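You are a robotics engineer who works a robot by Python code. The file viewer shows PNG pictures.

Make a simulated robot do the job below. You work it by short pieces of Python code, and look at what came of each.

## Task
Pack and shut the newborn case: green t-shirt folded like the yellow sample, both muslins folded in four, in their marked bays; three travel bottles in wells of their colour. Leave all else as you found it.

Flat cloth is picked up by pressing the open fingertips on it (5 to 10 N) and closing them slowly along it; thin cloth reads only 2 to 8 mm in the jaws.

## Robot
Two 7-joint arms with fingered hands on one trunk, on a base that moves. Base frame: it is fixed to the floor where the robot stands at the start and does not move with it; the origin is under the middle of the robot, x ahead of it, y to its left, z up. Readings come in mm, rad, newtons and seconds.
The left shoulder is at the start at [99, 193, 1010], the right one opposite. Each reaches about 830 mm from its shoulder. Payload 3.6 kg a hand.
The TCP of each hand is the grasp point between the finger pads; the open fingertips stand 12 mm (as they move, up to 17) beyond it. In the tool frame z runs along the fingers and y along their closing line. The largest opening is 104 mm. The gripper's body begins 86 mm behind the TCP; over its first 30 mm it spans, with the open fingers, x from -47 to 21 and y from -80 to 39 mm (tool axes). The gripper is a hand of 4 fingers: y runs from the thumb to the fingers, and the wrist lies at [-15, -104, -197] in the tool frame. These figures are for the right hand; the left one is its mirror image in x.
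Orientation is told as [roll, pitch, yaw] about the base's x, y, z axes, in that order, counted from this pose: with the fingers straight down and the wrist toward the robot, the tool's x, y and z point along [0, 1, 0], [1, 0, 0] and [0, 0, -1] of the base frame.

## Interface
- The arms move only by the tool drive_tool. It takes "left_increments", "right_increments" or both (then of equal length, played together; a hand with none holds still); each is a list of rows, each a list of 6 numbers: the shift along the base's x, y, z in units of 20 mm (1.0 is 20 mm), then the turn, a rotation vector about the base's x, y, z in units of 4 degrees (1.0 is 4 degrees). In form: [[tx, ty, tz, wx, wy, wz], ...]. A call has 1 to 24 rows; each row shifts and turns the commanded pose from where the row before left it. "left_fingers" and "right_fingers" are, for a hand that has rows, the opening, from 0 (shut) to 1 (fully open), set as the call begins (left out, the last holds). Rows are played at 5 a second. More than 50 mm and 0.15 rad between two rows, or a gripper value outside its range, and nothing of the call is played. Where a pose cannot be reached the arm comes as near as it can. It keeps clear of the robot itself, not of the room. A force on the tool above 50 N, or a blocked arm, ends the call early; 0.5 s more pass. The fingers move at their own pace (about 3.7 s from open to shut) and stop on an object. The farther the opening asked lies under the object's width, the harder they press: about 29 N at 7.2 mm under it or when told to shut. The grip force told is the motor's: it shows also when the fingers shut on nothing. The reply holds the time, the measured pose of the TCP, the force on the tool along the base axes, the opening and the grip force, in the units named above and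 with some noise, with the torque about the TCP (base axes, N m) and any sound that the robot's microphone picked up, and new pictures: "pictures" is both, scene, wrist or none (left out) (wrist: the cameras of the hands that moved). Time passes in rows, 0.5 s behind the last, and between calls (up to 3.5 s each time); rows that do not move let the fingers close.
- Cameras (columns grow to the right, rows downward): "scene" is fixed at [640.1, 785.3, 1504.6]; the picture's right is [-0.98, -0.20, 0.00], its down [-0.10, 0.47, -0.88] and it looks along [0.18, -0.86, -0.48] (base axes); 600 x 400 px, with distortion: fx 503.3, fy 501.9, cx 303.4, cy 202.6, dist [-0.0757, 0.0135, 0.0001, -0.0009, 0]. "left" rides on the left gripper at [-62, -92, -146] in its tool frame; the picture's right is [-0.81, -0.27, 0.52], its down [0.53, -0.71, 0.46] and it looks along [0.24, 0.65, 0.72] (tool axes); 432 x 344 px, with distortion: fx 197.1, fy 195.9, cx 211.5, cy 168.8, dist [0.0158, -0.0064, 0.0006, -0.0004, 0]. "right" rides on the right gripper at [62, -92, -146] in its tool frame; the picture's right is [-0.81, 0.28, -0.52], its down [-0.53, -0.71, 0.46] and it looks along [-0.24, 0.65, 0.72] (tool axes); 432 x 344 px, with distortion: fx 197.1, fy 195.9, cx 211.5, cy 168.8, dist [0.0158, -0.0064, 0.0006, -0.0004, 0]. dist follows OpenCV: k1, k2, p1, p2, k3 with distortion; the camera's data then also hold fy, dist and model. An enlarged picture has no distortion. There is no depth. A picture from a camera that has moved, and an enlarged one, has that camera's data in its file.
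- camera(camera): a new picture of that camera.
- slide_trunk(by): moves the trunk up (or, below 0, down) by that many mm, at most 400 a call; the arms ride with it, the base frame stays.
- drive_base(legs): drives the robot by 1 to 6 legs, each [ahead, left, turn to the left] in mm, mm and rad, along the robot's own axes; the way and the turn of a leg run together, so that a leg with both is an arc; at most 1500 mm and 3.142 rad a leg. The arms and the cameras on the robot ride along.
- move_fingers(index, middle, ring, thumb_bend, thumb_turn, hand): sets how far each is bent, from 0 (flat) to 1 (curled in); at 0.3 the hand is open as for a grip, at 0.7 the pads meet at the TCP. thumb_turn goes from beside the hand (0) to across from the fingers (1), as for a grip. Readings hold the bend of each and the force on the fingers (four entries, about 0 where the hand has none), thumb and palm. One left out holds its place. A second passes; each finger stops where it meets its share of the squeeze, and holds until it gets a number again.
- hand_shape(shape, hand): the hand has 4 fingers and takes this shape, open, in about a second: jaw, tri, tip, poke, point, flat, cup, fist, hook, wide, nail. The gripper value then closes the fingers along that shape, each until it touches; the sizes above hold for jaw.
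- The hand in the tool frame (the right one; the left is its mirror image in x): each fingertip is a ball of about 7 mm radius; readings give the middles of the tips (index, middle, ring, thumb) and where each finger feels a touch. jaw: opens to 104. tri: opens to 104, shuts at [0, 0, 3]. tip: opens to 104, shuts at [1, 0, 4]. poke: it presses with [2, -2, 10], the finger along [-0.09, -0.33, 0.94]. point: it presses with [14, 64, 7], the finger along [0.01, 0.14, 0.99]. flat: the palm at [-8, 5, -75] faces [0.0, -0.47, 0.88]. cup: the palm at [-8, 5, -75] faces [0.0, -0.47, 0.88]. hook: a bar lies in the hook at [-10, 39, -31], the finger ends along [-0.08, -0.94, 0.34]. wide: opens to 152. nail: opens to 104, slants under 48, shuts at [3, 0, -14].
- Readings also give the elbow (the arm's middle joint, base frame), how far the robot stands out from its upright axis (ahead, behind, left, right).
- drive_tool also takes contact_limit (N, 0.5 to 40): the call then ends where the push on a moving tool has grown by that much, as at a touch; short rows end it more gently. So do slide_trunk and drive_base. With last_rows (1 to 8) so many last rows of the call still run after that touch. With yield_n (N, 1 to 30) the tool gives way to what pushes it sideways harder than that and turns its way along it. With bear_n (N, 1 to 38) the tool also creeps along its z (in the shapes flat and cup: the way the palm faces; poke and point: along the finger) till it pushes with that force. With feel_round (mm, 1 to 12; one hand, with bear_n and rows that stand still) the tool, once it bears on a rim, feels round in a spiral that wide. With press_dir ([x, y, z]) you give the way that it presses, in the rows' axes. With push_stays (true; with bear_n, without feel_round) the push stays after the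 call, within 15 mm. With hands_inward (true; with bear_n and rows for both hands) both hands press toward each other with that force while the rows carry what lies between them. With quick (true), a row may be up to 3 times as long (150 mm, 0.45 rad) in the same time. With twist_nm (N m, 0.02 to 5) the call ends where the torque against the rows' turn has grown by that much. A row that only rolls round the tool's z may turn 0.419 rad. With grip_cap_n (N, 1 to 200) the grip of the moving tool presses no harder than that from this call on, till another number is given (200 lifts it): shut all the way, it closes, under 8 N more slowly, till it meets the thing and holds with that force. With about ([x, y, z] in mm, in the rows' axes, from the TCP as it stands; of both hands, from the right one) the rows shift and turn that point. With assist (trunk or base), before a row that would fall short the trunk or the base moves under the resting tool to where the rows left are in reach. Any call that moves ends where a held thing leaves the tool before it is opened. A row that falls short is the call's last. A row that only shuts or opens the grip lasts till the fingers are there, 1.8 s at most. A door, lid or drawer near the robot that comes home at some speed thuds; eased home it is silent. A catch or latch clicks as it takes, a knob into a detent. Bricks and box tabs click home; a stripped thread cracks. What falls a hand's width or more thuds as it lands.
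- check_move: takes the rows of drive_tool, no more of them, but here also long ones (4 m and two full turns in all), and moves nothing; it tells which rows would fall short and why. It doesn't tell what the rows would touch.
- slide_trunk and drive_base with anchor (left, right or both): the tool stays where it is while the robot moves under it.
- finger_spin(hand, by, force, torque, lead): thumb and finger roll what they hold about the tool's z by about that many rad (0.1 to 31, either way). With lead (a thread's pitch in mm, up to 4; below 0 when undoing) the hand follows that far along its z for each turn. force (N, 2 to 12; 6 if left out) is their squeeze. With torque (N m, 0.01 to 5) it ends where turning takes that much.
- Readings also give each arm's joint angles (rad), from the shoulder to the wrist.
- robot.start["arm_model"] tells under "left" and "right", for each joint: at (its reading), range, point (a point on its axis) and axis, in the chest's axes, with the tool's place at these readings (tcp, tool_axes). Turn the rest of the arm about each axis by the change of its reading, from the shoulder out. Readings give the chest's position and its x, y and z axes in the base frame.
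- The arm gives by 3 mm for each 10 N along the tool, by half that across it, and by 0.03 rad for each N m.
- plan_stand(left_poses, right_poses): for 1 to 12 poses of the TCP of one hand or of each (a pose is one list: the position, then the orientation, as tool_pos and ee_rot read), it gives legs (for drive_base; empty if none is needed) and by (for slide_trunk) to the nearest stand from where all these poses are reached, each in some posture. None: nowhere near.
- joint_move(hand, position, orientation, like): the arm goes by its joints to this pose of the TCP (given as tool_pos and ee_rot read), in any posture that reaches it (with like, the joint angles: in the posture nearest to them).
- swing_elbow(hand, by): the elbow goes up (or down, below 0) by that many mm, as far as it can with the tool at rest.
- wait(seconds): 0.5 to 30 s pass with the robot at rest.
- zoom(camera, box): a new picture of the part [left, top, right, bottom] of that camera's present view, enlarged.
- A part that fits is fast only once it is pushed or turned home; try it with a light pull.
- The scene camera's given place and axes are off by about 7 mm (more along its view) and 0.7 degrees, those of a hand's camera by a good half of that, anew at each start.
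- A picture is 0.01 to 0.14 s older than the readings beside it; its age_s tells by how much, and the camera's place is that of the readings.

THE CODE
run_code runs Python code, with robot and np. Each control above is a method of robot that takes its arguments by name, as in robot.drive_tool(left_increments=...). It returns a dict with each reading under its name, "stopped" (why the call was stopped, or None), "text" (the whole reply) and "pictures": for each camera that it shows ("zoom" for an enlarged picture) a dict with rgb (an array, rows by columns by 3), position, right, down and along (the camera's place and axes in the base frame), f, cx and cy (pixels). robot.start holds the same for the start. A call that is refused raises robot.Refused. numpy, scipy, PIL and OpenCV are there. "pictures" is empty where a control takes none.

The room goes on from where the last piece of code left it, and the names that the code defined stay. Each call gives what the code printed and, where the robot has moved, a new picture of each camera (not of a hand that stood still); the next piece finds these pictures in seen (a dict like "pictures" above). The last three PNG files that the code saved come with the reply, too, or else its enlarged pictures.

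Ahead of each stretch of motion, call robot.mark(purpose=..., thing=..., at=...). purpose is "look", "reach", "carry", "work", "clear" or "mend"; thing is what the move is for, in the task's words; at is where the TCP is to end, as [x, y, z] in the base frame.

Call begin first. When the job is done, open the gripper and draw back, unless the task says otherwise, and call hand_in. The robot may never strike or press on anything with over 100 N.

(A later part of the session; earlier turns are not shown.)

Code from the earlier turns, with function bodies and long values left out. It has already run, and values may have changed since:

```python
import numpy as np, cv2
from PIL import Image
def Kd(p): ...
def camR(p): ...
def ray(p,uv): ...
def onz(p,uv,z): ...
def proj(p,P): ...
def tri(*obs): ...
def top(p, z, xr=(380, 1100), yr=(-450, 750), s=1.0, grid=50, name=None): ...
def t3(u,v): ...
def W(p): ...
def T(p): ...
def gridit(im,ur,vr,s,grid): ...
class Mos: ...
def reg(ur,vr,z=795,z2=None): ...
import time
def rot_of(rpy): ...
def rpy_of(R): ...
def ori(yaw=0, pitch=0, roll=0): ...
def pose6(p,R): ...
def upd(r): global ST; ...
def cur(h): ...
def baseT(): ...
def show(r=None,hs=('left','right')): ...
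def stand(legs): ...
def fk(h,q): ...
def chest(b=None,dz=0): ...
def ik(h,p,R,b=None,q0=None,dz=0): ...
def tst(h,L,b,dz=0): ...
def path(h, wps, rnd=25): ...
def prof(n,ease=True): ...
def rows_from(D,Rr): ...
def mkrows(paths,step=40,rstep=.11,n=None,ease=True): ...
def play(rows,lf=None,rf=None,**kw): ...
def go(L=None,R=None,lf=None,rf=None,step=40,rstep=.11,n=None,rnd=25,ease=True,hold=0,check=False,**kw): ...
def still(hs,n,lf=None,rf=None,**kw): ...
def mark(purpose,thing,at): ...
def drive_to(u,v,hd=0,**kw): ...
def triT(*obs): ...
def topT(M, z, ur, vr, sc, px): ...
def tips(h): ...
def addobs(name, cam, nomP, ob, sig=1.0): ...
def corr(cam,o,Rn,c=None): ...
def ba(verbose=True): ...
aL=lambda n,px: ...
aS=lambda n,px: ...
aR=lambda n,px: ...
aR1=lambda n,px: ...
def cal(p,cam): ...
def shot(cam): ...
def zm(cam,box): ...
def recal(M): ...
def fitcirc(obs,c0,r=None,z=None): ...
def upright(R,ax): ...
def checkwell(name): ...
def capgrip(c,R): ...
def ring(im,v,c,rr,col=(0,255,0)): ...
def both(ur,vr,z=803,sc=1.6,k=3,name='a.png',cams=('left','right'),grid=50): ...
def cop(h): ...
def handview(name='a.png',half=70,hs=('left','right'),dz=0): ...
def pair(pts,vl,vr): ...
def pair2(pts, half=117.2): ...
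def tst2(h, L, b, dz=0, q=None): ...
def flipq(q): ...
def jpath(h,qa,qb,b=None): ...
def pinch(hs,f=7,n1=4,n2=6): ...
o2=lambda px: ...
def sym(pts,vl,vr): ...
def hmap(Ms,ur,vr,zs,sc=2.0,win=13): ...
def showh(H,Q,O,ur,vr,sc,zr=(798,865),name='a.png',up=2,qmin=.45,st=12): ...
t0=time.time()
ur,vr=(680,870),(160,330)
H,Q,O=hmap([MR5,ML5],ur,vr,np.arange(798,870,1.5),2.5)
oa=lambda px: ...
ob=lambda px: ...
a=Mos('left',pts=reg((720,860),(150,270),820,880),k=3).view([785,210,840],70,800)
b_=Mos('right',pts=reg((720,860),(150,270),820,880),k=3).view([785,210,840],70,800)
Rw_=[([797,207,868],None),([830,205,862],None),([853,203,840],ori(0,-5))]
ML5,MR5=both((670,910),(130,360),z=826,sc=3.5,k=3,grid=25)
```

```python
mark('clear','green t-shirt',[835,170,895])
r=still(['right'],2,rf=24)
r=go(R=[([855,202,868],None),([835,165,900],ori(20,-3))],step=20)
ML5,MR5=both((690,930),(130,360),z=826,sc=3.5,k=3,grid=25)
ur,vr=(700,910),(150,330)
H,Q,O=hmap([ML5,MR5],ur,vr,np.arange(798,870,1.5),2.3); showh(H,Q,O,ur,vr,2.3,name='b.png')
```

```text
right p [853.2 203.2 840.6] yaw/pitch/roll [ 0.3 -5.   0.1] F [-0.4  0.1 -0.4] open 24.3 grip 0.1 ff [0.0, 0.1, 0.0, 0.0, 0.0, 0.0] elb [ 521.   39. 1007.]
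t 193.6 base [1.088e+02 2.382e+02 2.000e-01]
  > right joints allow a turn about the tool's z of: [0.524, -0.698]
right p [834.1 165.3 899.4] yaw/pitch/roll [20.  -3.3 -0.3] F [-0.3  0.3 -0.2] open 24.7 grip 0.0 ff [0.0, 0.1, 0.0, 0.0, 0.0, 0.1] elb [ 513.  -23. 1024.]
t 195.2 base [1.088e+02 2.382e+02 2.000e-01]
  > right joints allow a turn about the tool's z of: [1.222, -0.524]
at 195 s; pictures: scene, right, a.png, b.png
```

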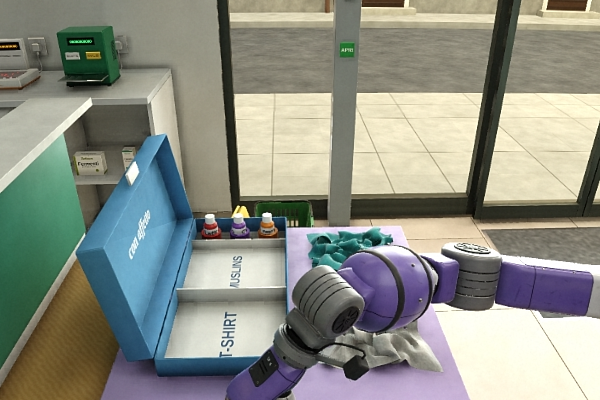

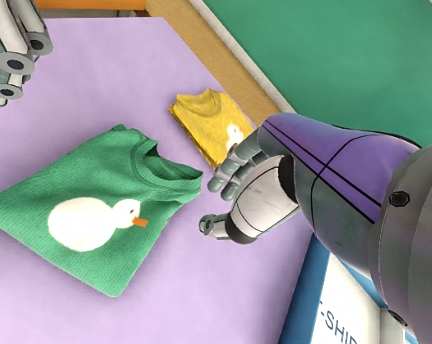

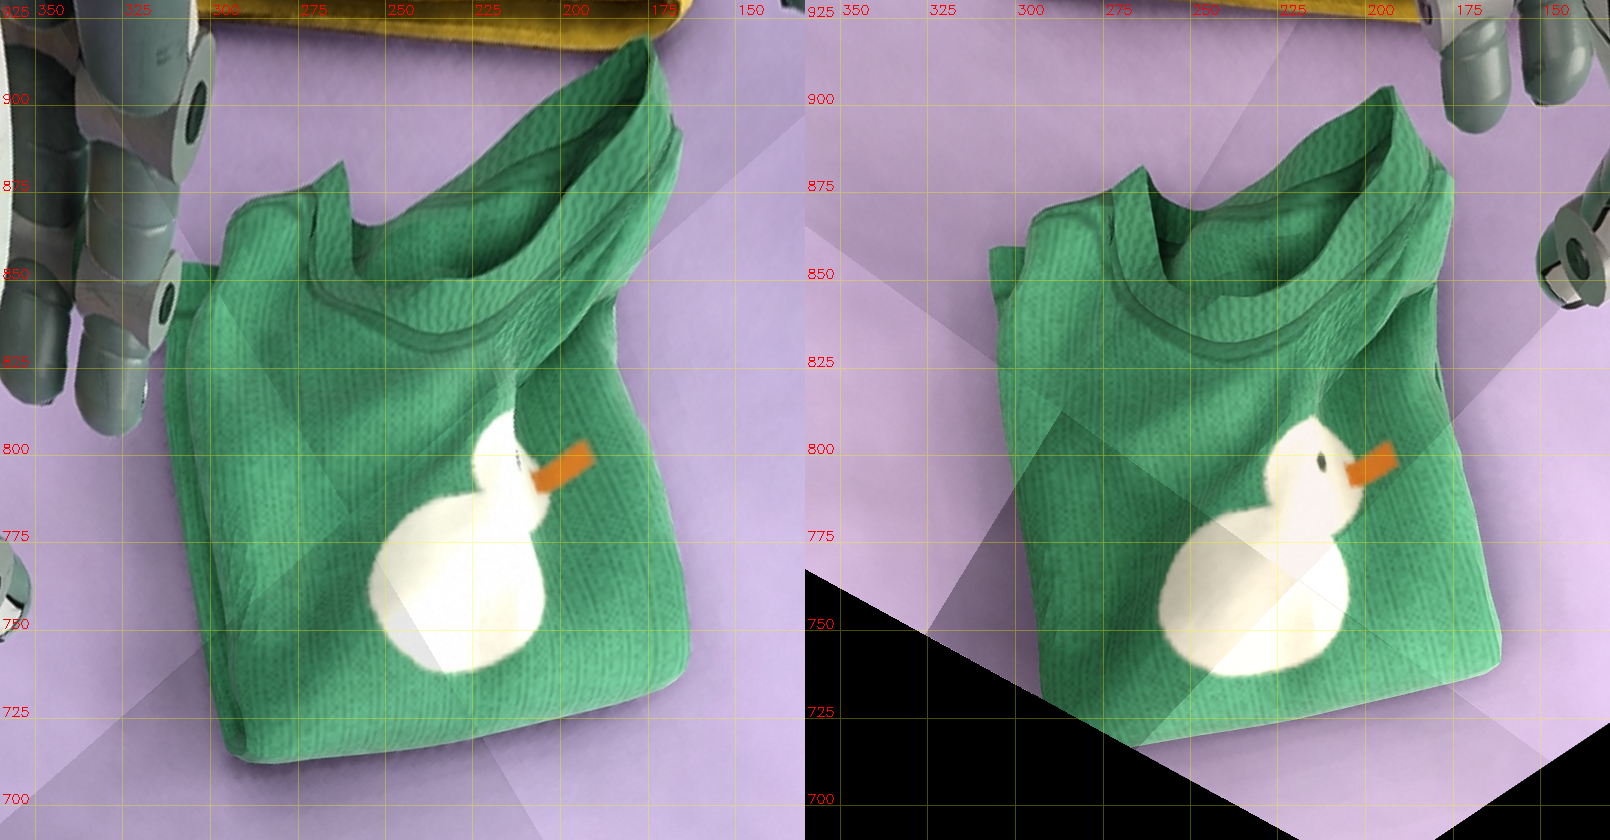

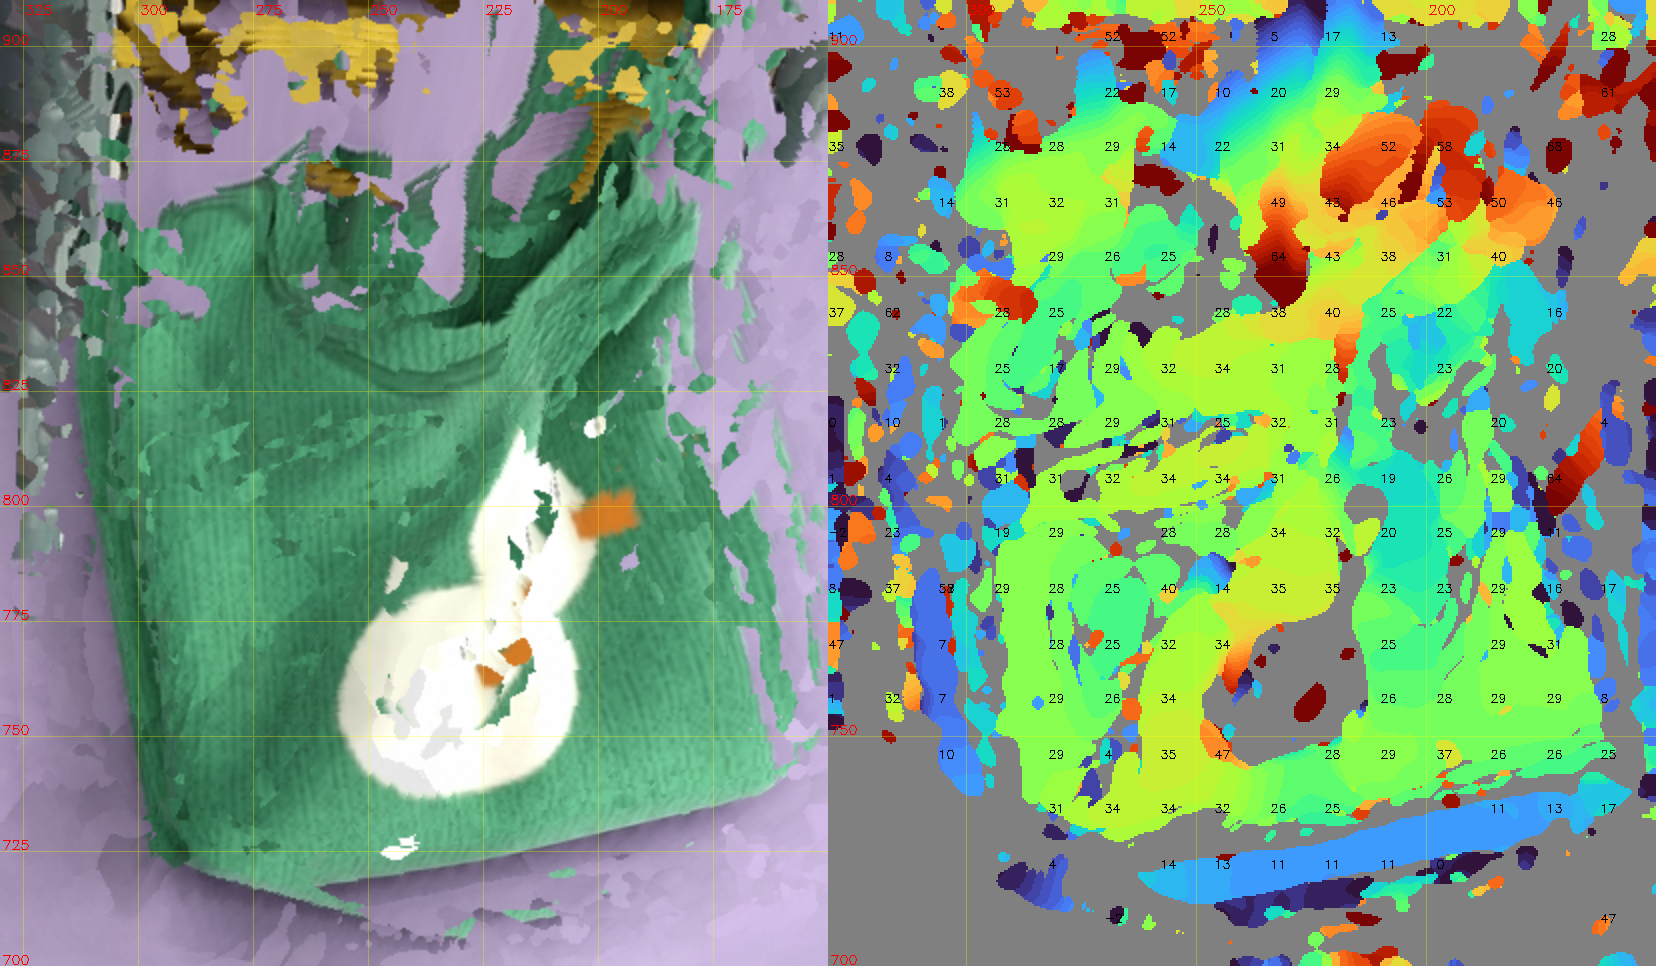

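```python
gL=np.array([831,290,823.]); gR=np.array([846,200,823.]); oL_=ori(-3,0,-11); oR_=ori(21,0,11)
mark('reach','folded green t-shirt',gR)
Lw=[(gL+[-10,4,60],oL_),(gL,oL_)]; Rw_=[(gR+[-12,-4,62],oR_),(gR,oR_)]
go(L=Lw,R=Rw_,step=18,check=True)
r=go(L=[(gL+[-20,8,75],None),(gL+[-10,3,52],oL_)],R=[(gR+[-12,-8,72],None),(gR+[-10,-3,55],oR_)],step=25,lf=44,rf=44)
r=go(L=[(gL,oL_)],R=[(gR,oR_)],step=13)
r=still(['left','right'],6,bear_n=9); print(cop('left'),cop('right'))
handview(half=90,dz=-5)
```

```text
11 rows: every row is in reach
left fingertips at the last pose, as now bent (base frame): [[756.0, 484.0, 820.0], [753.0, 500.0, 817.0], [750.0, 517.0, 817.0], [711.0, 481.0, 820.0]]
right fingertips at the last pose, as now bent (base frame): [[783.0, 419.0, 820.0], [793.0, 405.0, 818.0], [802.0, 392.0, 818.0], [755.0, 391.0, 820.0]]
left p [820.6 292.7 874.8] yaw/pitch/roll [ -3.1  -0.1 -10.8] F [-0.2  0.   0.5] open 43.3 grip 0.0 ff [0.0, 0.1, 0.0, 0.0, 0.0, 0.1] elb [ 503.  537. 1025.]
right p [836.5 196.6 878.2] yaw/pitch/roll [20.7  0.3 10.9] F [-0.6  0.5 -0.5] open 42.6 grip 0.0 ff [0.0, 0.1, 0.1, 0.1, 0.0, 0.0] elb [512. -27. 996.]
t 196.9 base [1.088e+02 2.382e+02 2.000e-01]
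  > left joints allow a turn about the tool's z of: [1.222, -1.222]
  > right joints allow a turn about the tool's z of: [1.222, -0.524]
left p [831.8 290.2 823.5] yaw/pitch/roll [ -3.1  -0.1 -10.7] F [-0.3  0.1  1.5] open 43.7 grip 0.0 ff [0.0, 0.1, 0.0, 0.0, 0.0, 0.1] elb [506. 528. 998.]
right p [846.4 199.6 822.5] yaw/pitch/roll [21.2 -0.2 11. ] F [-1.   0.1  0.4] open 42.9 grip 0.0 ff [0.0, 0.0, 0.1, 0.0, 0.0, 0.1] elb [512. -14. 970.]
t 199.1 base [1.088e+02 2.382e+02 2.000e-01]
  > left joints allow a turn about the tool's z of: [1.047, -1.047]
  > right joints allow a turn about the tool's z of: [1.222, -0.524]
left p [831.2 288.9 819.5] yaw/pitch/roll [ -3.1  -0.1 -10.8] F [0.1 1.4 7.8] open 43.7 grip 0.1 ff [0.0, 0.0, 0.0, 0.0, 0.0, 0.0] elb [506. 527. 995.]
right p [845.4 200.8 819.2] yaw/pitch/roll [21.3  0.1 11. ] F [ 0.2 -1.   8. ] open 44.1 grip 0.1 ff [0.0, 0.0, 0.0, 0.0, 0.0, 0.0] elb [512. -15. 967.]
t 200.8 base [1.088e+02 2.382e+02 2.000e-01]
  > left joints allow a turn about the tool's z of: [1.047, -1.047]
  > right joints allow a turn about the tool's z of: [1.222, -0.524]
[  6.7 -26.7] [-10.5   0.7]
at 204 s; pictures: scene, right, left, a.png
```

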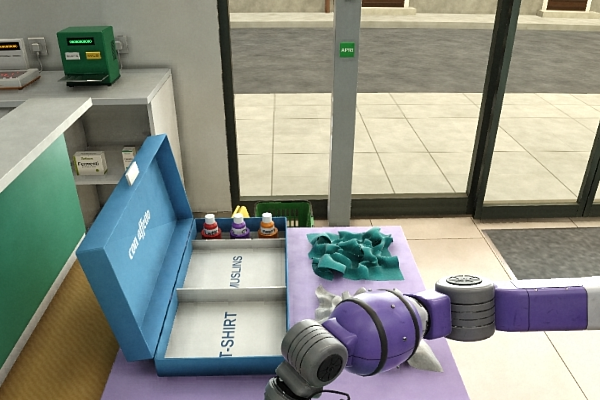

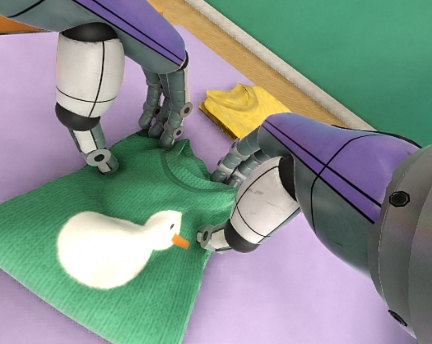

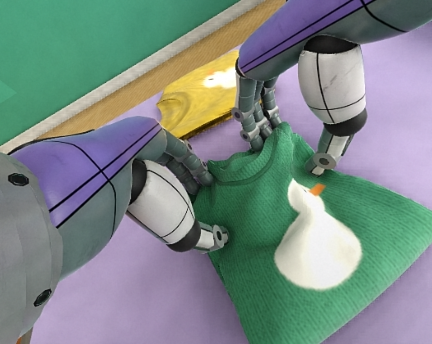

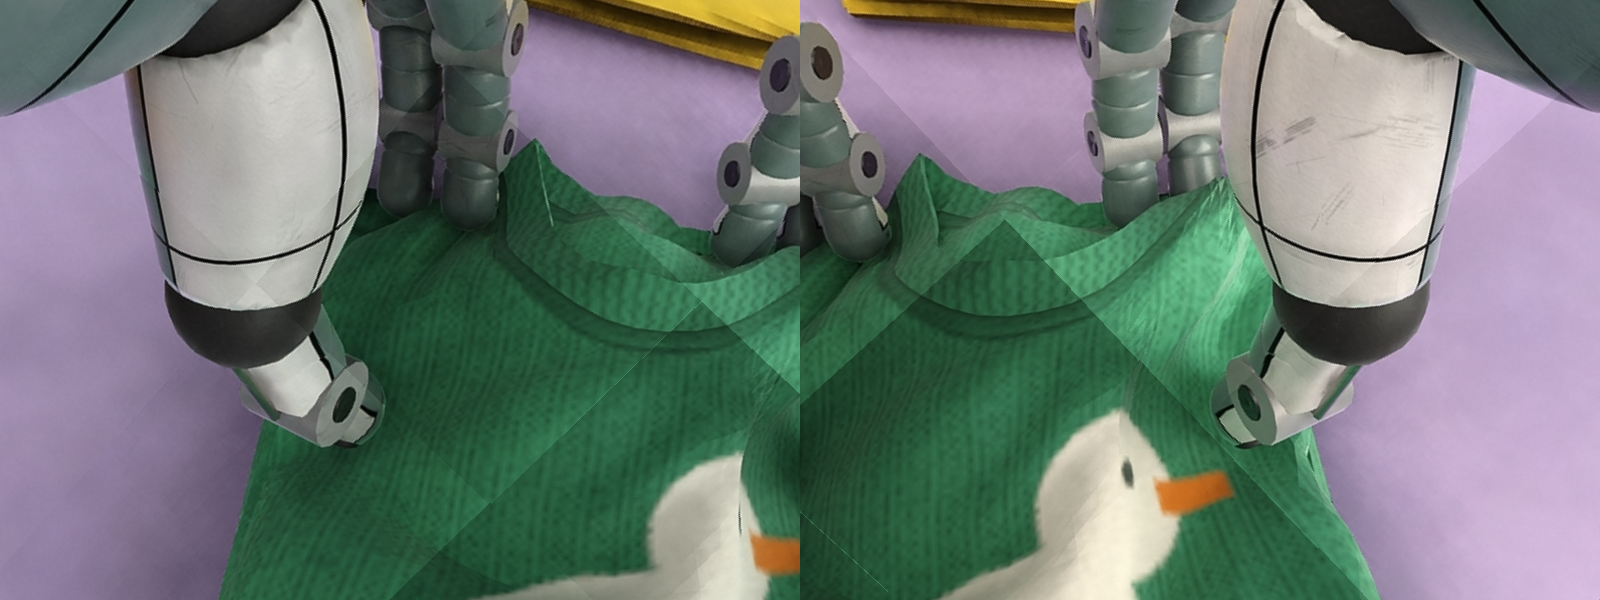

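```python
oL_=ori(-3,-2.5,-11)
r=go(L=[(None,oL_)],R=[(None,oR_)],n=1,hold=2,bear_n=9); print(cop('left'),cop('right'))
r=still(['left','right'],8,bear_n=9,lf=0,rf=0); print(cop('left'),cop('right'))
mark('carry','folded green t-shirt',[962,-192,830])
pL,_=cur('left'); pR,_=cur('right')
r=go(L=[(pL+[-3,0,25],None),([812,288,895],ori(-8,0,-12))],R=[(pR+[-3,0,25],None),([816,195,895],ori(14,0,12))],step=13)
handview(half=130,dz=-40)
```

```text
left p [831.6 289.3 818.5] yaw/pitch/roll [ -2.8  -2.  -11.1] F [1.1 1.  7.8] open 44.8 grip 0.1 ff [0.1, 0.0, 0.0, 0.0, 0.0, 0.0] elb [508. 522. 995.]
right p [845.5 201.  819.3] yaw/pitch/roll [21.2  0.1 11. ] F [ 0.1 -1.3  8.7] open 43.3 grip 0.0 ff [0.0, 0.0, 0.1, 0.0, 0.0, 0.0] elb [512. -14. 967.]
t 205.3 base [1.088e+02 2.382e+02 2.000e-01]
  > left joints allow a turn about the tool's z of: [1.047, -1.047]
  > right joints allow a turn about the tool's z of: [1.222, -0.524]
[  9.5 -12.2] [-5.9 -2.3]
left p [830.8 288.3 818.5] yaw/pitch/roll [ -2.8  -2.1 -11.2] F [-1.2  0.3  9. ] open 0.0 grip 28.7 ff [0.0, 0.0, 0.1, 0.1, 0.0, 0.1] elb [508. 522. 995.]
right p [844.9 202.6 819.2] yaw/pitch/roll [21.3  0.1 11.2] F [-1.5  0.8  9.6] open 0.0 grip 29.4 ff [0.1, 0.1, 0.0, 0.0, 0.1, 0.0] elb [513. -13. 967.]
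t 209.7 base [1.088e+02 2.382e+02 2.000e-01]
  > left joints allow a turn about the tool's z of: [1.047, -1.047]
  > right joints allow a turn about the tool's z of: [1.222, -0.524]
[  2.7 -13.4] [-3.3 -5.5]
left p [813.  288.1 889. ] yaw/pitch/roll [ -8.   -0.3 -11.8] F [ 0.  -1.9  0.1] open 0.0 grip 29.3 ff [0.1, 0.0, 0.0, 0.0, 0.1, 0.0] elb [ 501.  541. 1025.]
right p [816.6 194.  888.5] yaw/pitch/roll [13.8 -0.5 12.1] F [-0.3  1.9 -0.6] open 0.0 grip 28.9 ff [0.0, 0.0, 0.0, 0.1, 0.0, 0.1] elb [506. -46. 991.]
t 212.0 base [1.088e+02 2.382e+02 2.000e-01]
  > left joints allow a turn about the tool's z of: [1.047, -1.222]
  > right joints allow a turn about the tool's z of: [1.222, -0.873]
at 213 s; pictures: scene, right, left, a.png
```

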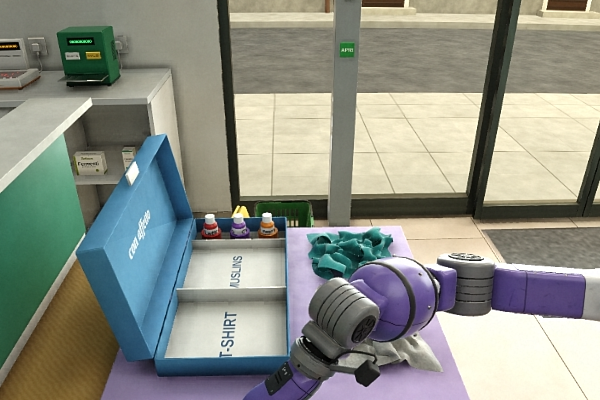

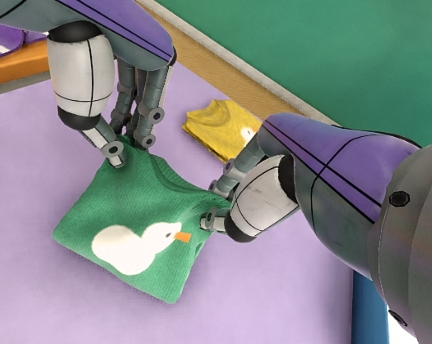

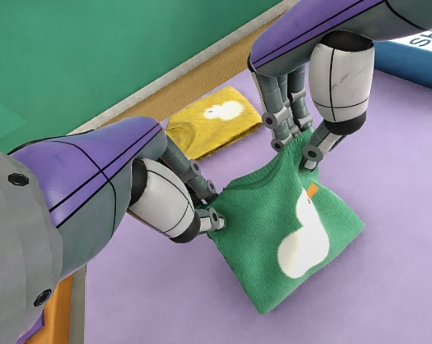

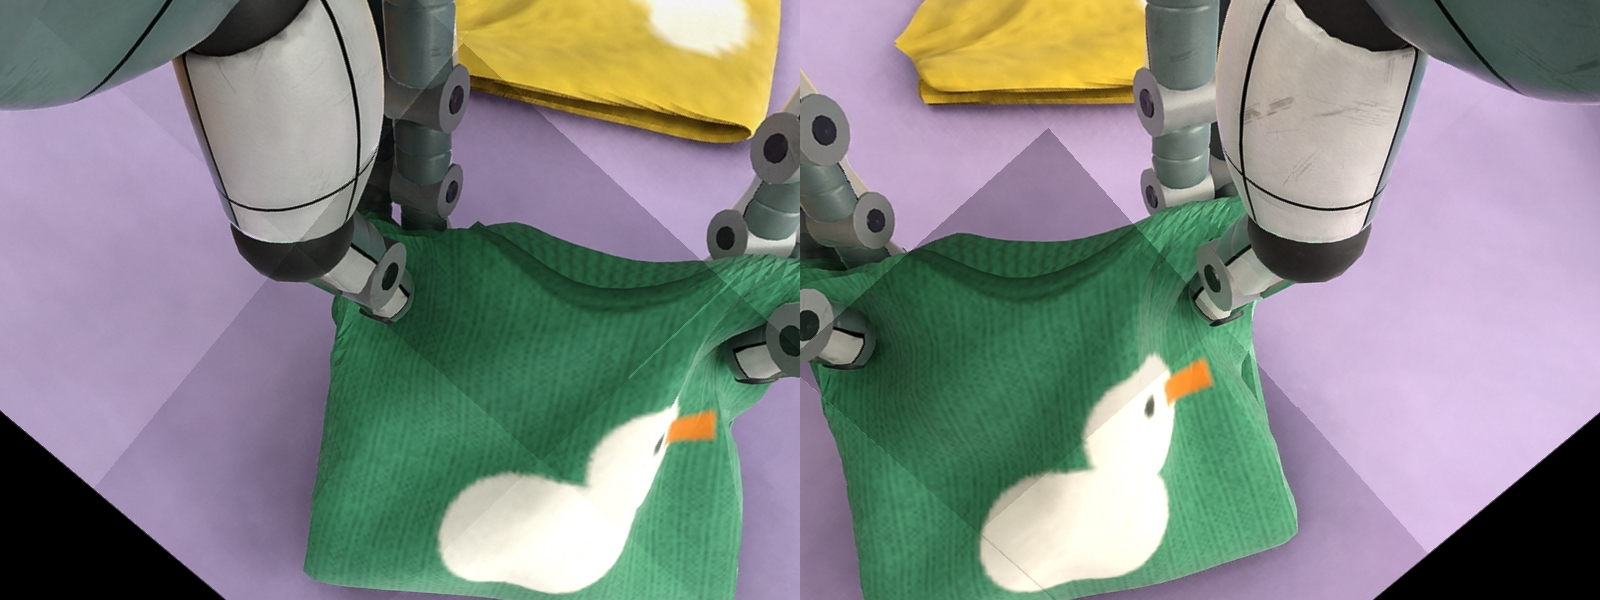

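```python
oL_=ori(-11,0,-12); oR_=ori(11,0,12)
r=go(L=[([790,286,950],None),([775,285,1005],oL_)],R=[([791,194,950],None),([775,194,1005],oR_)],step=18)
ML5,MR5=both((660,1000),(110,370),z=800,sc=2.5,k=3)
```

```text
left p [ 774.3  284.8 1005.1] yaw/pitch/roll [-11.1  -0.  -12.1] F [-0.5 -0.2  0.3] open 0.0 grip 28.6 ff [0.1, 0.0, 0.0, 0.0, 0.0, 0.0] elb [ 492.  545. 1080.]
right p [ 774.5  194.1 1005.3] yaw/pitch/roll [11.2  0.2 11.8] F [-0.6  0.2 -1. ] open 0.0 grip 29.6 ff [0.0, 0.0, 0.0, 0.0, 0.0, 0.1] elb [ 502.  -54. 1049.]
t 215.0 base [1.088e+02 2.382e+02 2.000e-01]
  > left joints allow a turn about the tool's z of: [1.222, -1.396]
  > right joints allow a turn about the tool's z of: [1.396, -1.222]
at 217 s; pictures: scene, right, left, a.png
```

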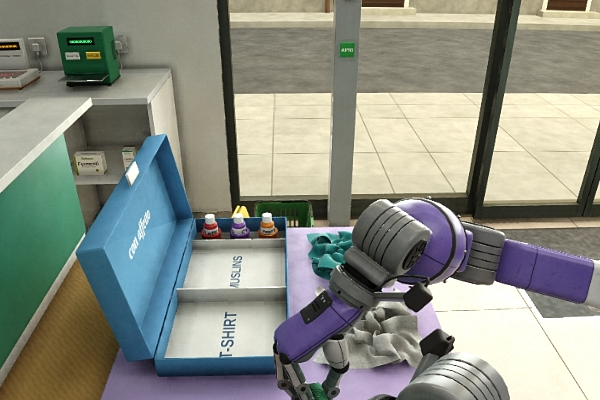

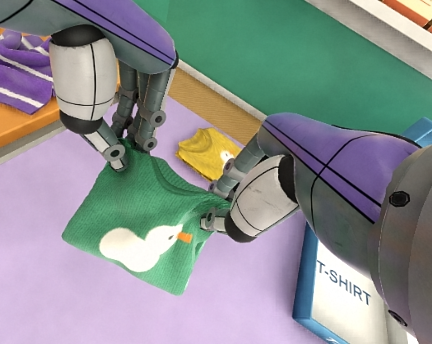

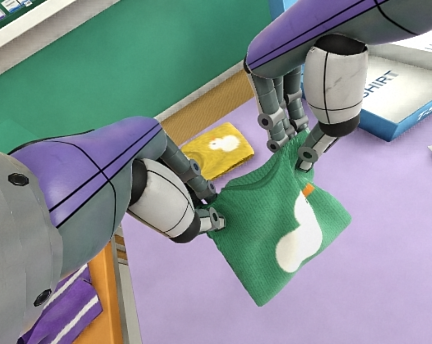

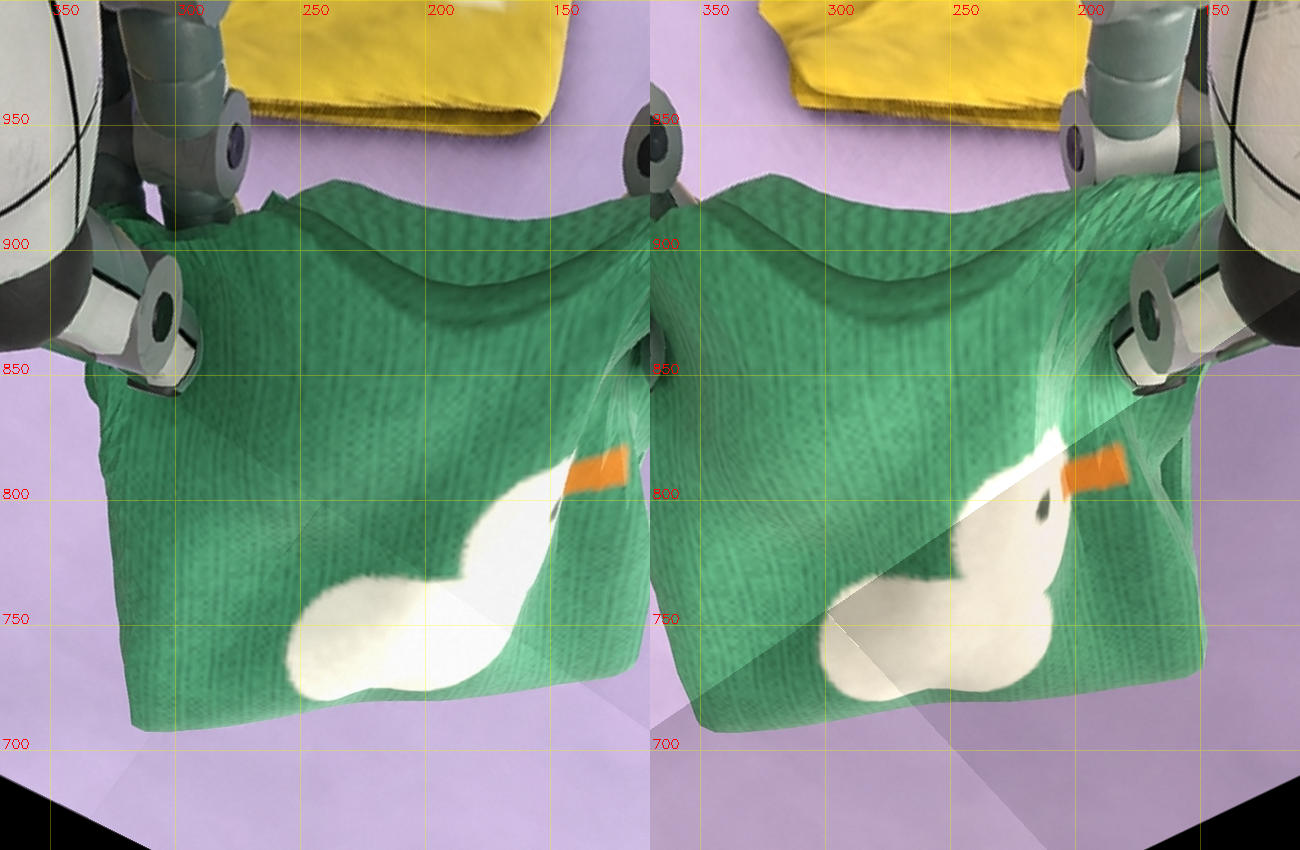

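```python
r=drive_to(235,-146,0)
ML5,MR5=both((770,1060),(-280,-10),z=804,sc=2.5,k=3,grid=25)
MS5=Mos('scene',pts=reg((780,1040),(-260,-30),800,1050),k=3); vs=MS5.view([890,-146,900],170,1000,'b.png')
```

```text
left p [ 899.3  -88.1 1004.5] yaw/pitch/roll [-11.3  -0.  -12.1] F [-0.2 -0.6  0.2] open 0.0 grip 28.7 ff [0.0, 0.0, 0.1, 0.0, 0.0, 0.0] elb [ 618.  174. 1080.]
right p [ 899.4 -178.9 1004.7] yaw/pitch/roll [10.5  0.2 11.8] F [-0.5  0.6 -1. ] open 0.0 grip 29.2 ff [0.0, 0.0, 0.1, 0.1, 0.0, 0.0] elb [ 626. -426. 1049.]
t 224.6 base [ 238.5 -127.6    0. ]
at 228 s; pictures: scene, right, left, a.png, b.png
```

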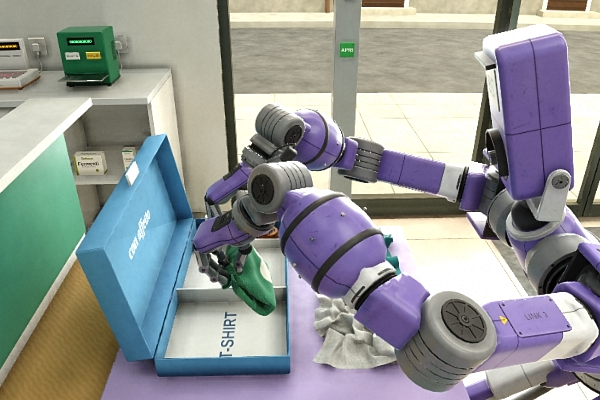

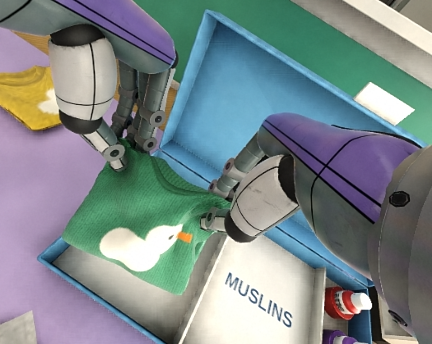

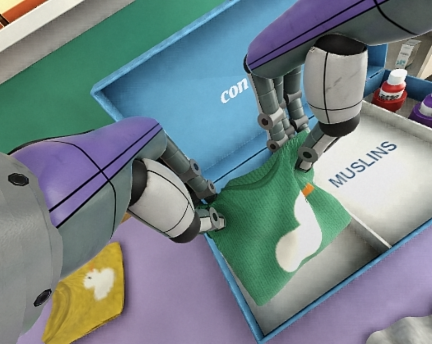

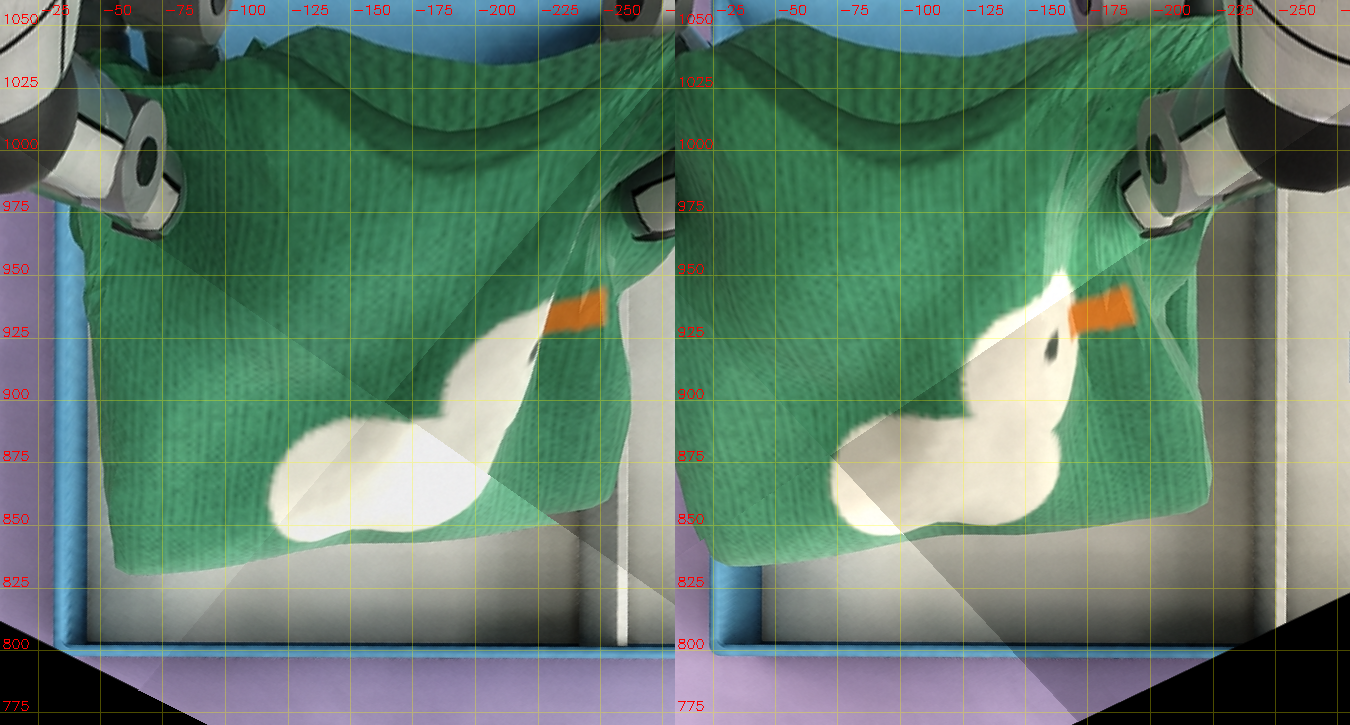

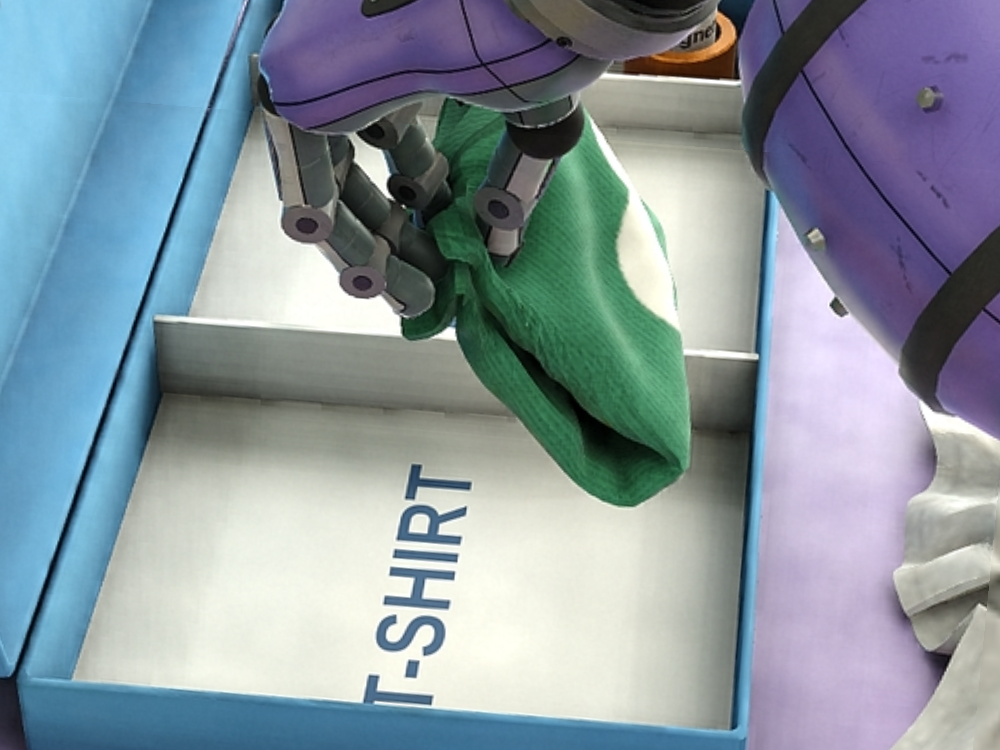

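```python
oL_=ori(-13,-1.5,-11); oR_=ori(9,0,11)
Lw=[([912,-98,930],None),([945,-99,865],None),([956,-99,830],oL_)]; Rw_=[([908,-189,930],None),([940,-190,865],None),([951,-190,830],oR_)]
go(L=Lw,R=Rw_,step=16,check=True)
r=go(L=Lw,R=Rw_,step=16)
r=still(['left','right'],5,bear_n=5); print(cop('left'),cop('right'))
ML5,MR5=both((770,1060),(-280,-10),z=825,sc=2.5,k=3,grid=25)
```

```text
14 rows: every row is in reach
left fingertips at the last pose, as now bent (base frame): [[952.0, 132.0, 827.0], [949.0, 150.0, 823.0], [949.0, 168.0, 825.0], [933.0, 137.0, 828.0]]
right fingertips at the last pose, as now bent (base frame): [[966.0, 57.0, 828.0], [973.0, 41.0, 824.0], [978.0, 26.0, 826.0], [951.0, 45.0, 828.0]]
left p [955.4 -99.2 831.1] yaw/pitch/roll [-12.8  -1.4 -11.3] F [ 0.3 -0.6  2.3] open 0.0 grip 29.2 ff [0.1, 0.0, 0.1, 0.0, 0.1, 0.0] elb [636. 141. 994.]
right p [ 950.7 -190.   831.3] yaw/pitch/roll [ 9.2 -0.  11.3] F [-0.5  0.6  1.2] open 0.0 grip 28.6 ff [0.0, 0.0, 0.0, 0.0, 0.1, 0.1] elb [ 625. -422.  963.]
t 233.3 base [ 238.4 -127.8    0. ]
  > left joints allow a turn about the tool's z of: [0.873, -1.222]
  > right joints allow a turn about the tool's z of: [1.222, -1.047]
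left p [955.3 -99.4 829.3] yaw/pitch/roll [-12.8  -1.4 -11.3] F [ 0.9 -0.6  3.9] open 0.0 grip 28.8 ff [0.0, 0.0, 0.0, 0.0, 0.0, 0.0] elb [636. 141. 993.]
right p [ 950.6 -189.5  828.3] yaw/pitch/roll [ 9.2 -0.  11.3] F [-0.3  0.1  4.1] open 0.0 grip 28.7 ff [0.0, 0.0, 0.0, 0.0, 0.0, 0.0] elb [ 625. -422.  961.]
t 234.5 base [ 238.4 -127.8    0. ]
  > left joints allow a turn about the tool's z of: [0.873, -1.047]
  > right joints allow a turn about the tool's z of: [1.222, -1.047]
[  6.4 -19.2] [-7.8  6. ]
at 238 s; pictures: scene, right, left, a.png
```

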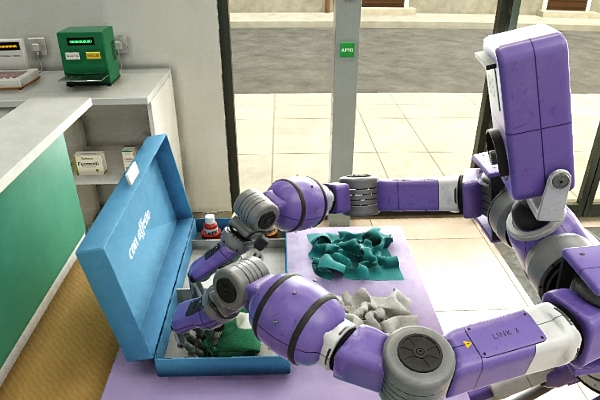

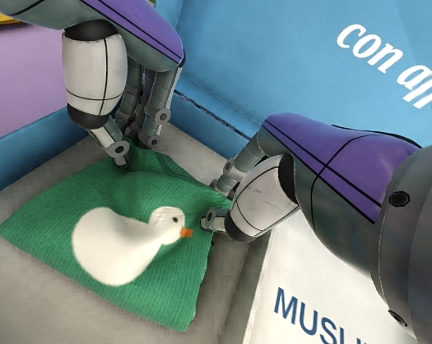

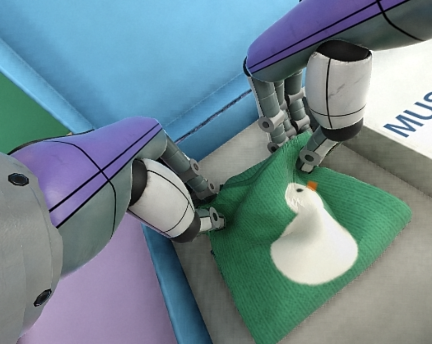

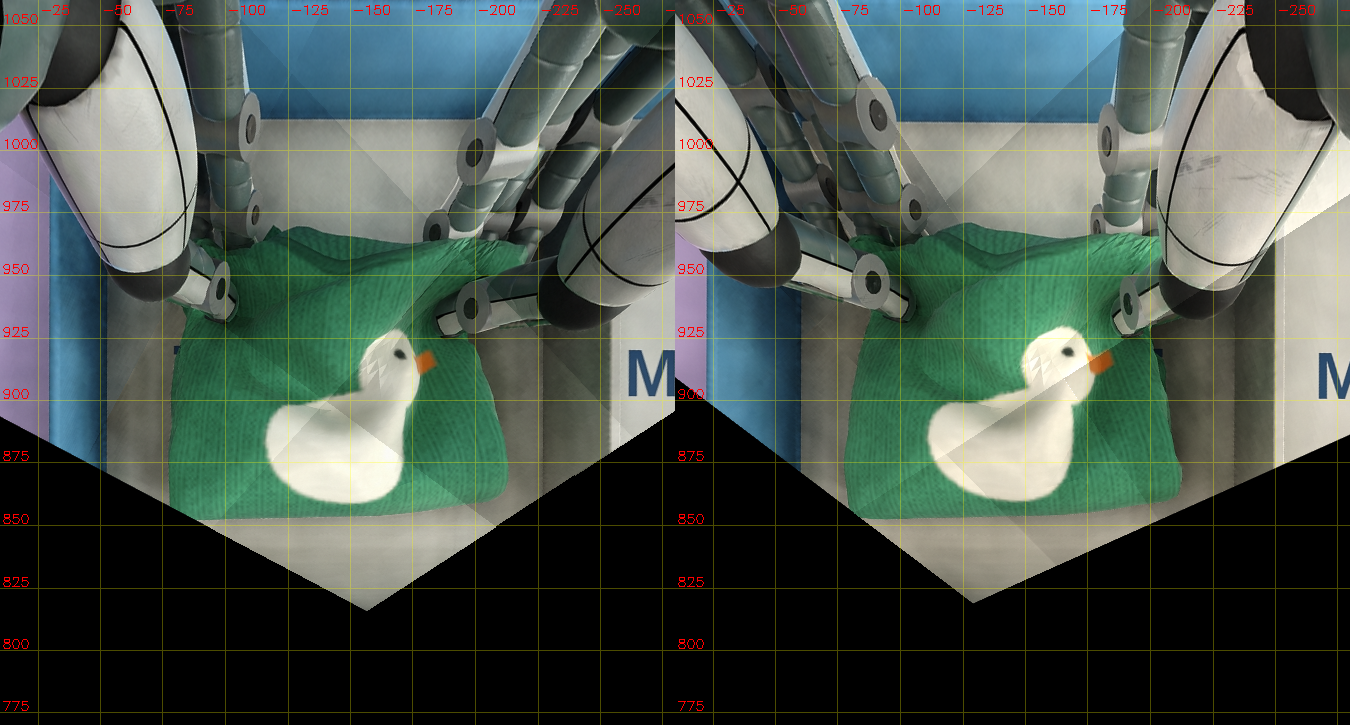

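```python
r=upd(robot.camera(camera='scene'))
mark('work','folded green t-shirt',[951,-193,825])
pL,RL=cur('left'); pR,RR=cur('right')
r=go(L=[(pL+[0,3,-2],RL)],R=[(pR+[0,-3,-2],RR)],n=4,hold=4,ease=False,bear_n=6,lf=50,rf=50)
pL,RL=cur('left'); pR,RR=cur('right')
mark('clear','folded green t-shirt',[890,-235,930])
r=go(L=[(pL+[0,0,55],None),([885,-50,935],ori(-15,0,-4))],R=[(pR+[0,0,55],None),([885,-240,935],ori(15,0,4))],step=22)
ML5,MR5=both((770,1060),(-280,-10),z=828,sc=2.8,k=3,grid=25)
ur,vr=(815,1015),(-235,-55)
H,Q,O=hmap([ML5,MR5],ur,vr,np.arange(800,875,1.5),2.3); showh(H,Q,O,ur,vr,2.3,name='b.png')
```

```text
left p [955.6 -98.3 821.2] yaw/pitch/roll [-12.8  -1.4 -11.3] F [ 1.4 -0.7  5.6] open 26.2 grip 1.3 ff [0.0, 0.0, 0.0, 0.0, 0.0, 0.0] elb [635. 142. 989.]
right p [ 950.9 -192.   824.3] yaw/pitch/roll [ 9.1 -0.  11.3] F [-0.2  1.   0.4] open 28.9 grip 0.9 ff [0.1, 0.1, 0.1, 0.0, 0.1, 0.0] elb [ 624. -424.  959.]
t 248.6 base [ 238.4 -127.8    0. ]
  > left joints allow a turn about the tool's z of: [0.873, -1.222]
  > right joints allow a turn about the tool's z of: [1.222, -1.047]
left p [884.2 -49.6 931.8] yaw/pitch/roll [-14.9  -0.2  -3.8] F [-0.1  0.2  0.6] open 49.0 grip 0.0 ff [0.0, 0.0, 0.1, 0.1, 0.0, 0.0] elb [ 607.  211. 1043.]
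right p [ 884.8 -239.4  935.1] yaw/pitch/roll [15.1 -0.   3.7] F [-0.1  0.3 -0.3] open 48.6 grip 0.0 ff [0.0, 0.1, 0.0, 0.0, 0.0, 0.0] elb [ 605. -478. 1010.]
t 251.6 base [ 238.4 -127.8    0. ]
  > left joints allow a turn about the tool's z of: [1.396, -1.92]
  > right joints allow a turn about the tool's z of: [1.92, -1.396]
at 252 s; pictures: scene, right, left, a.png, b.png
```

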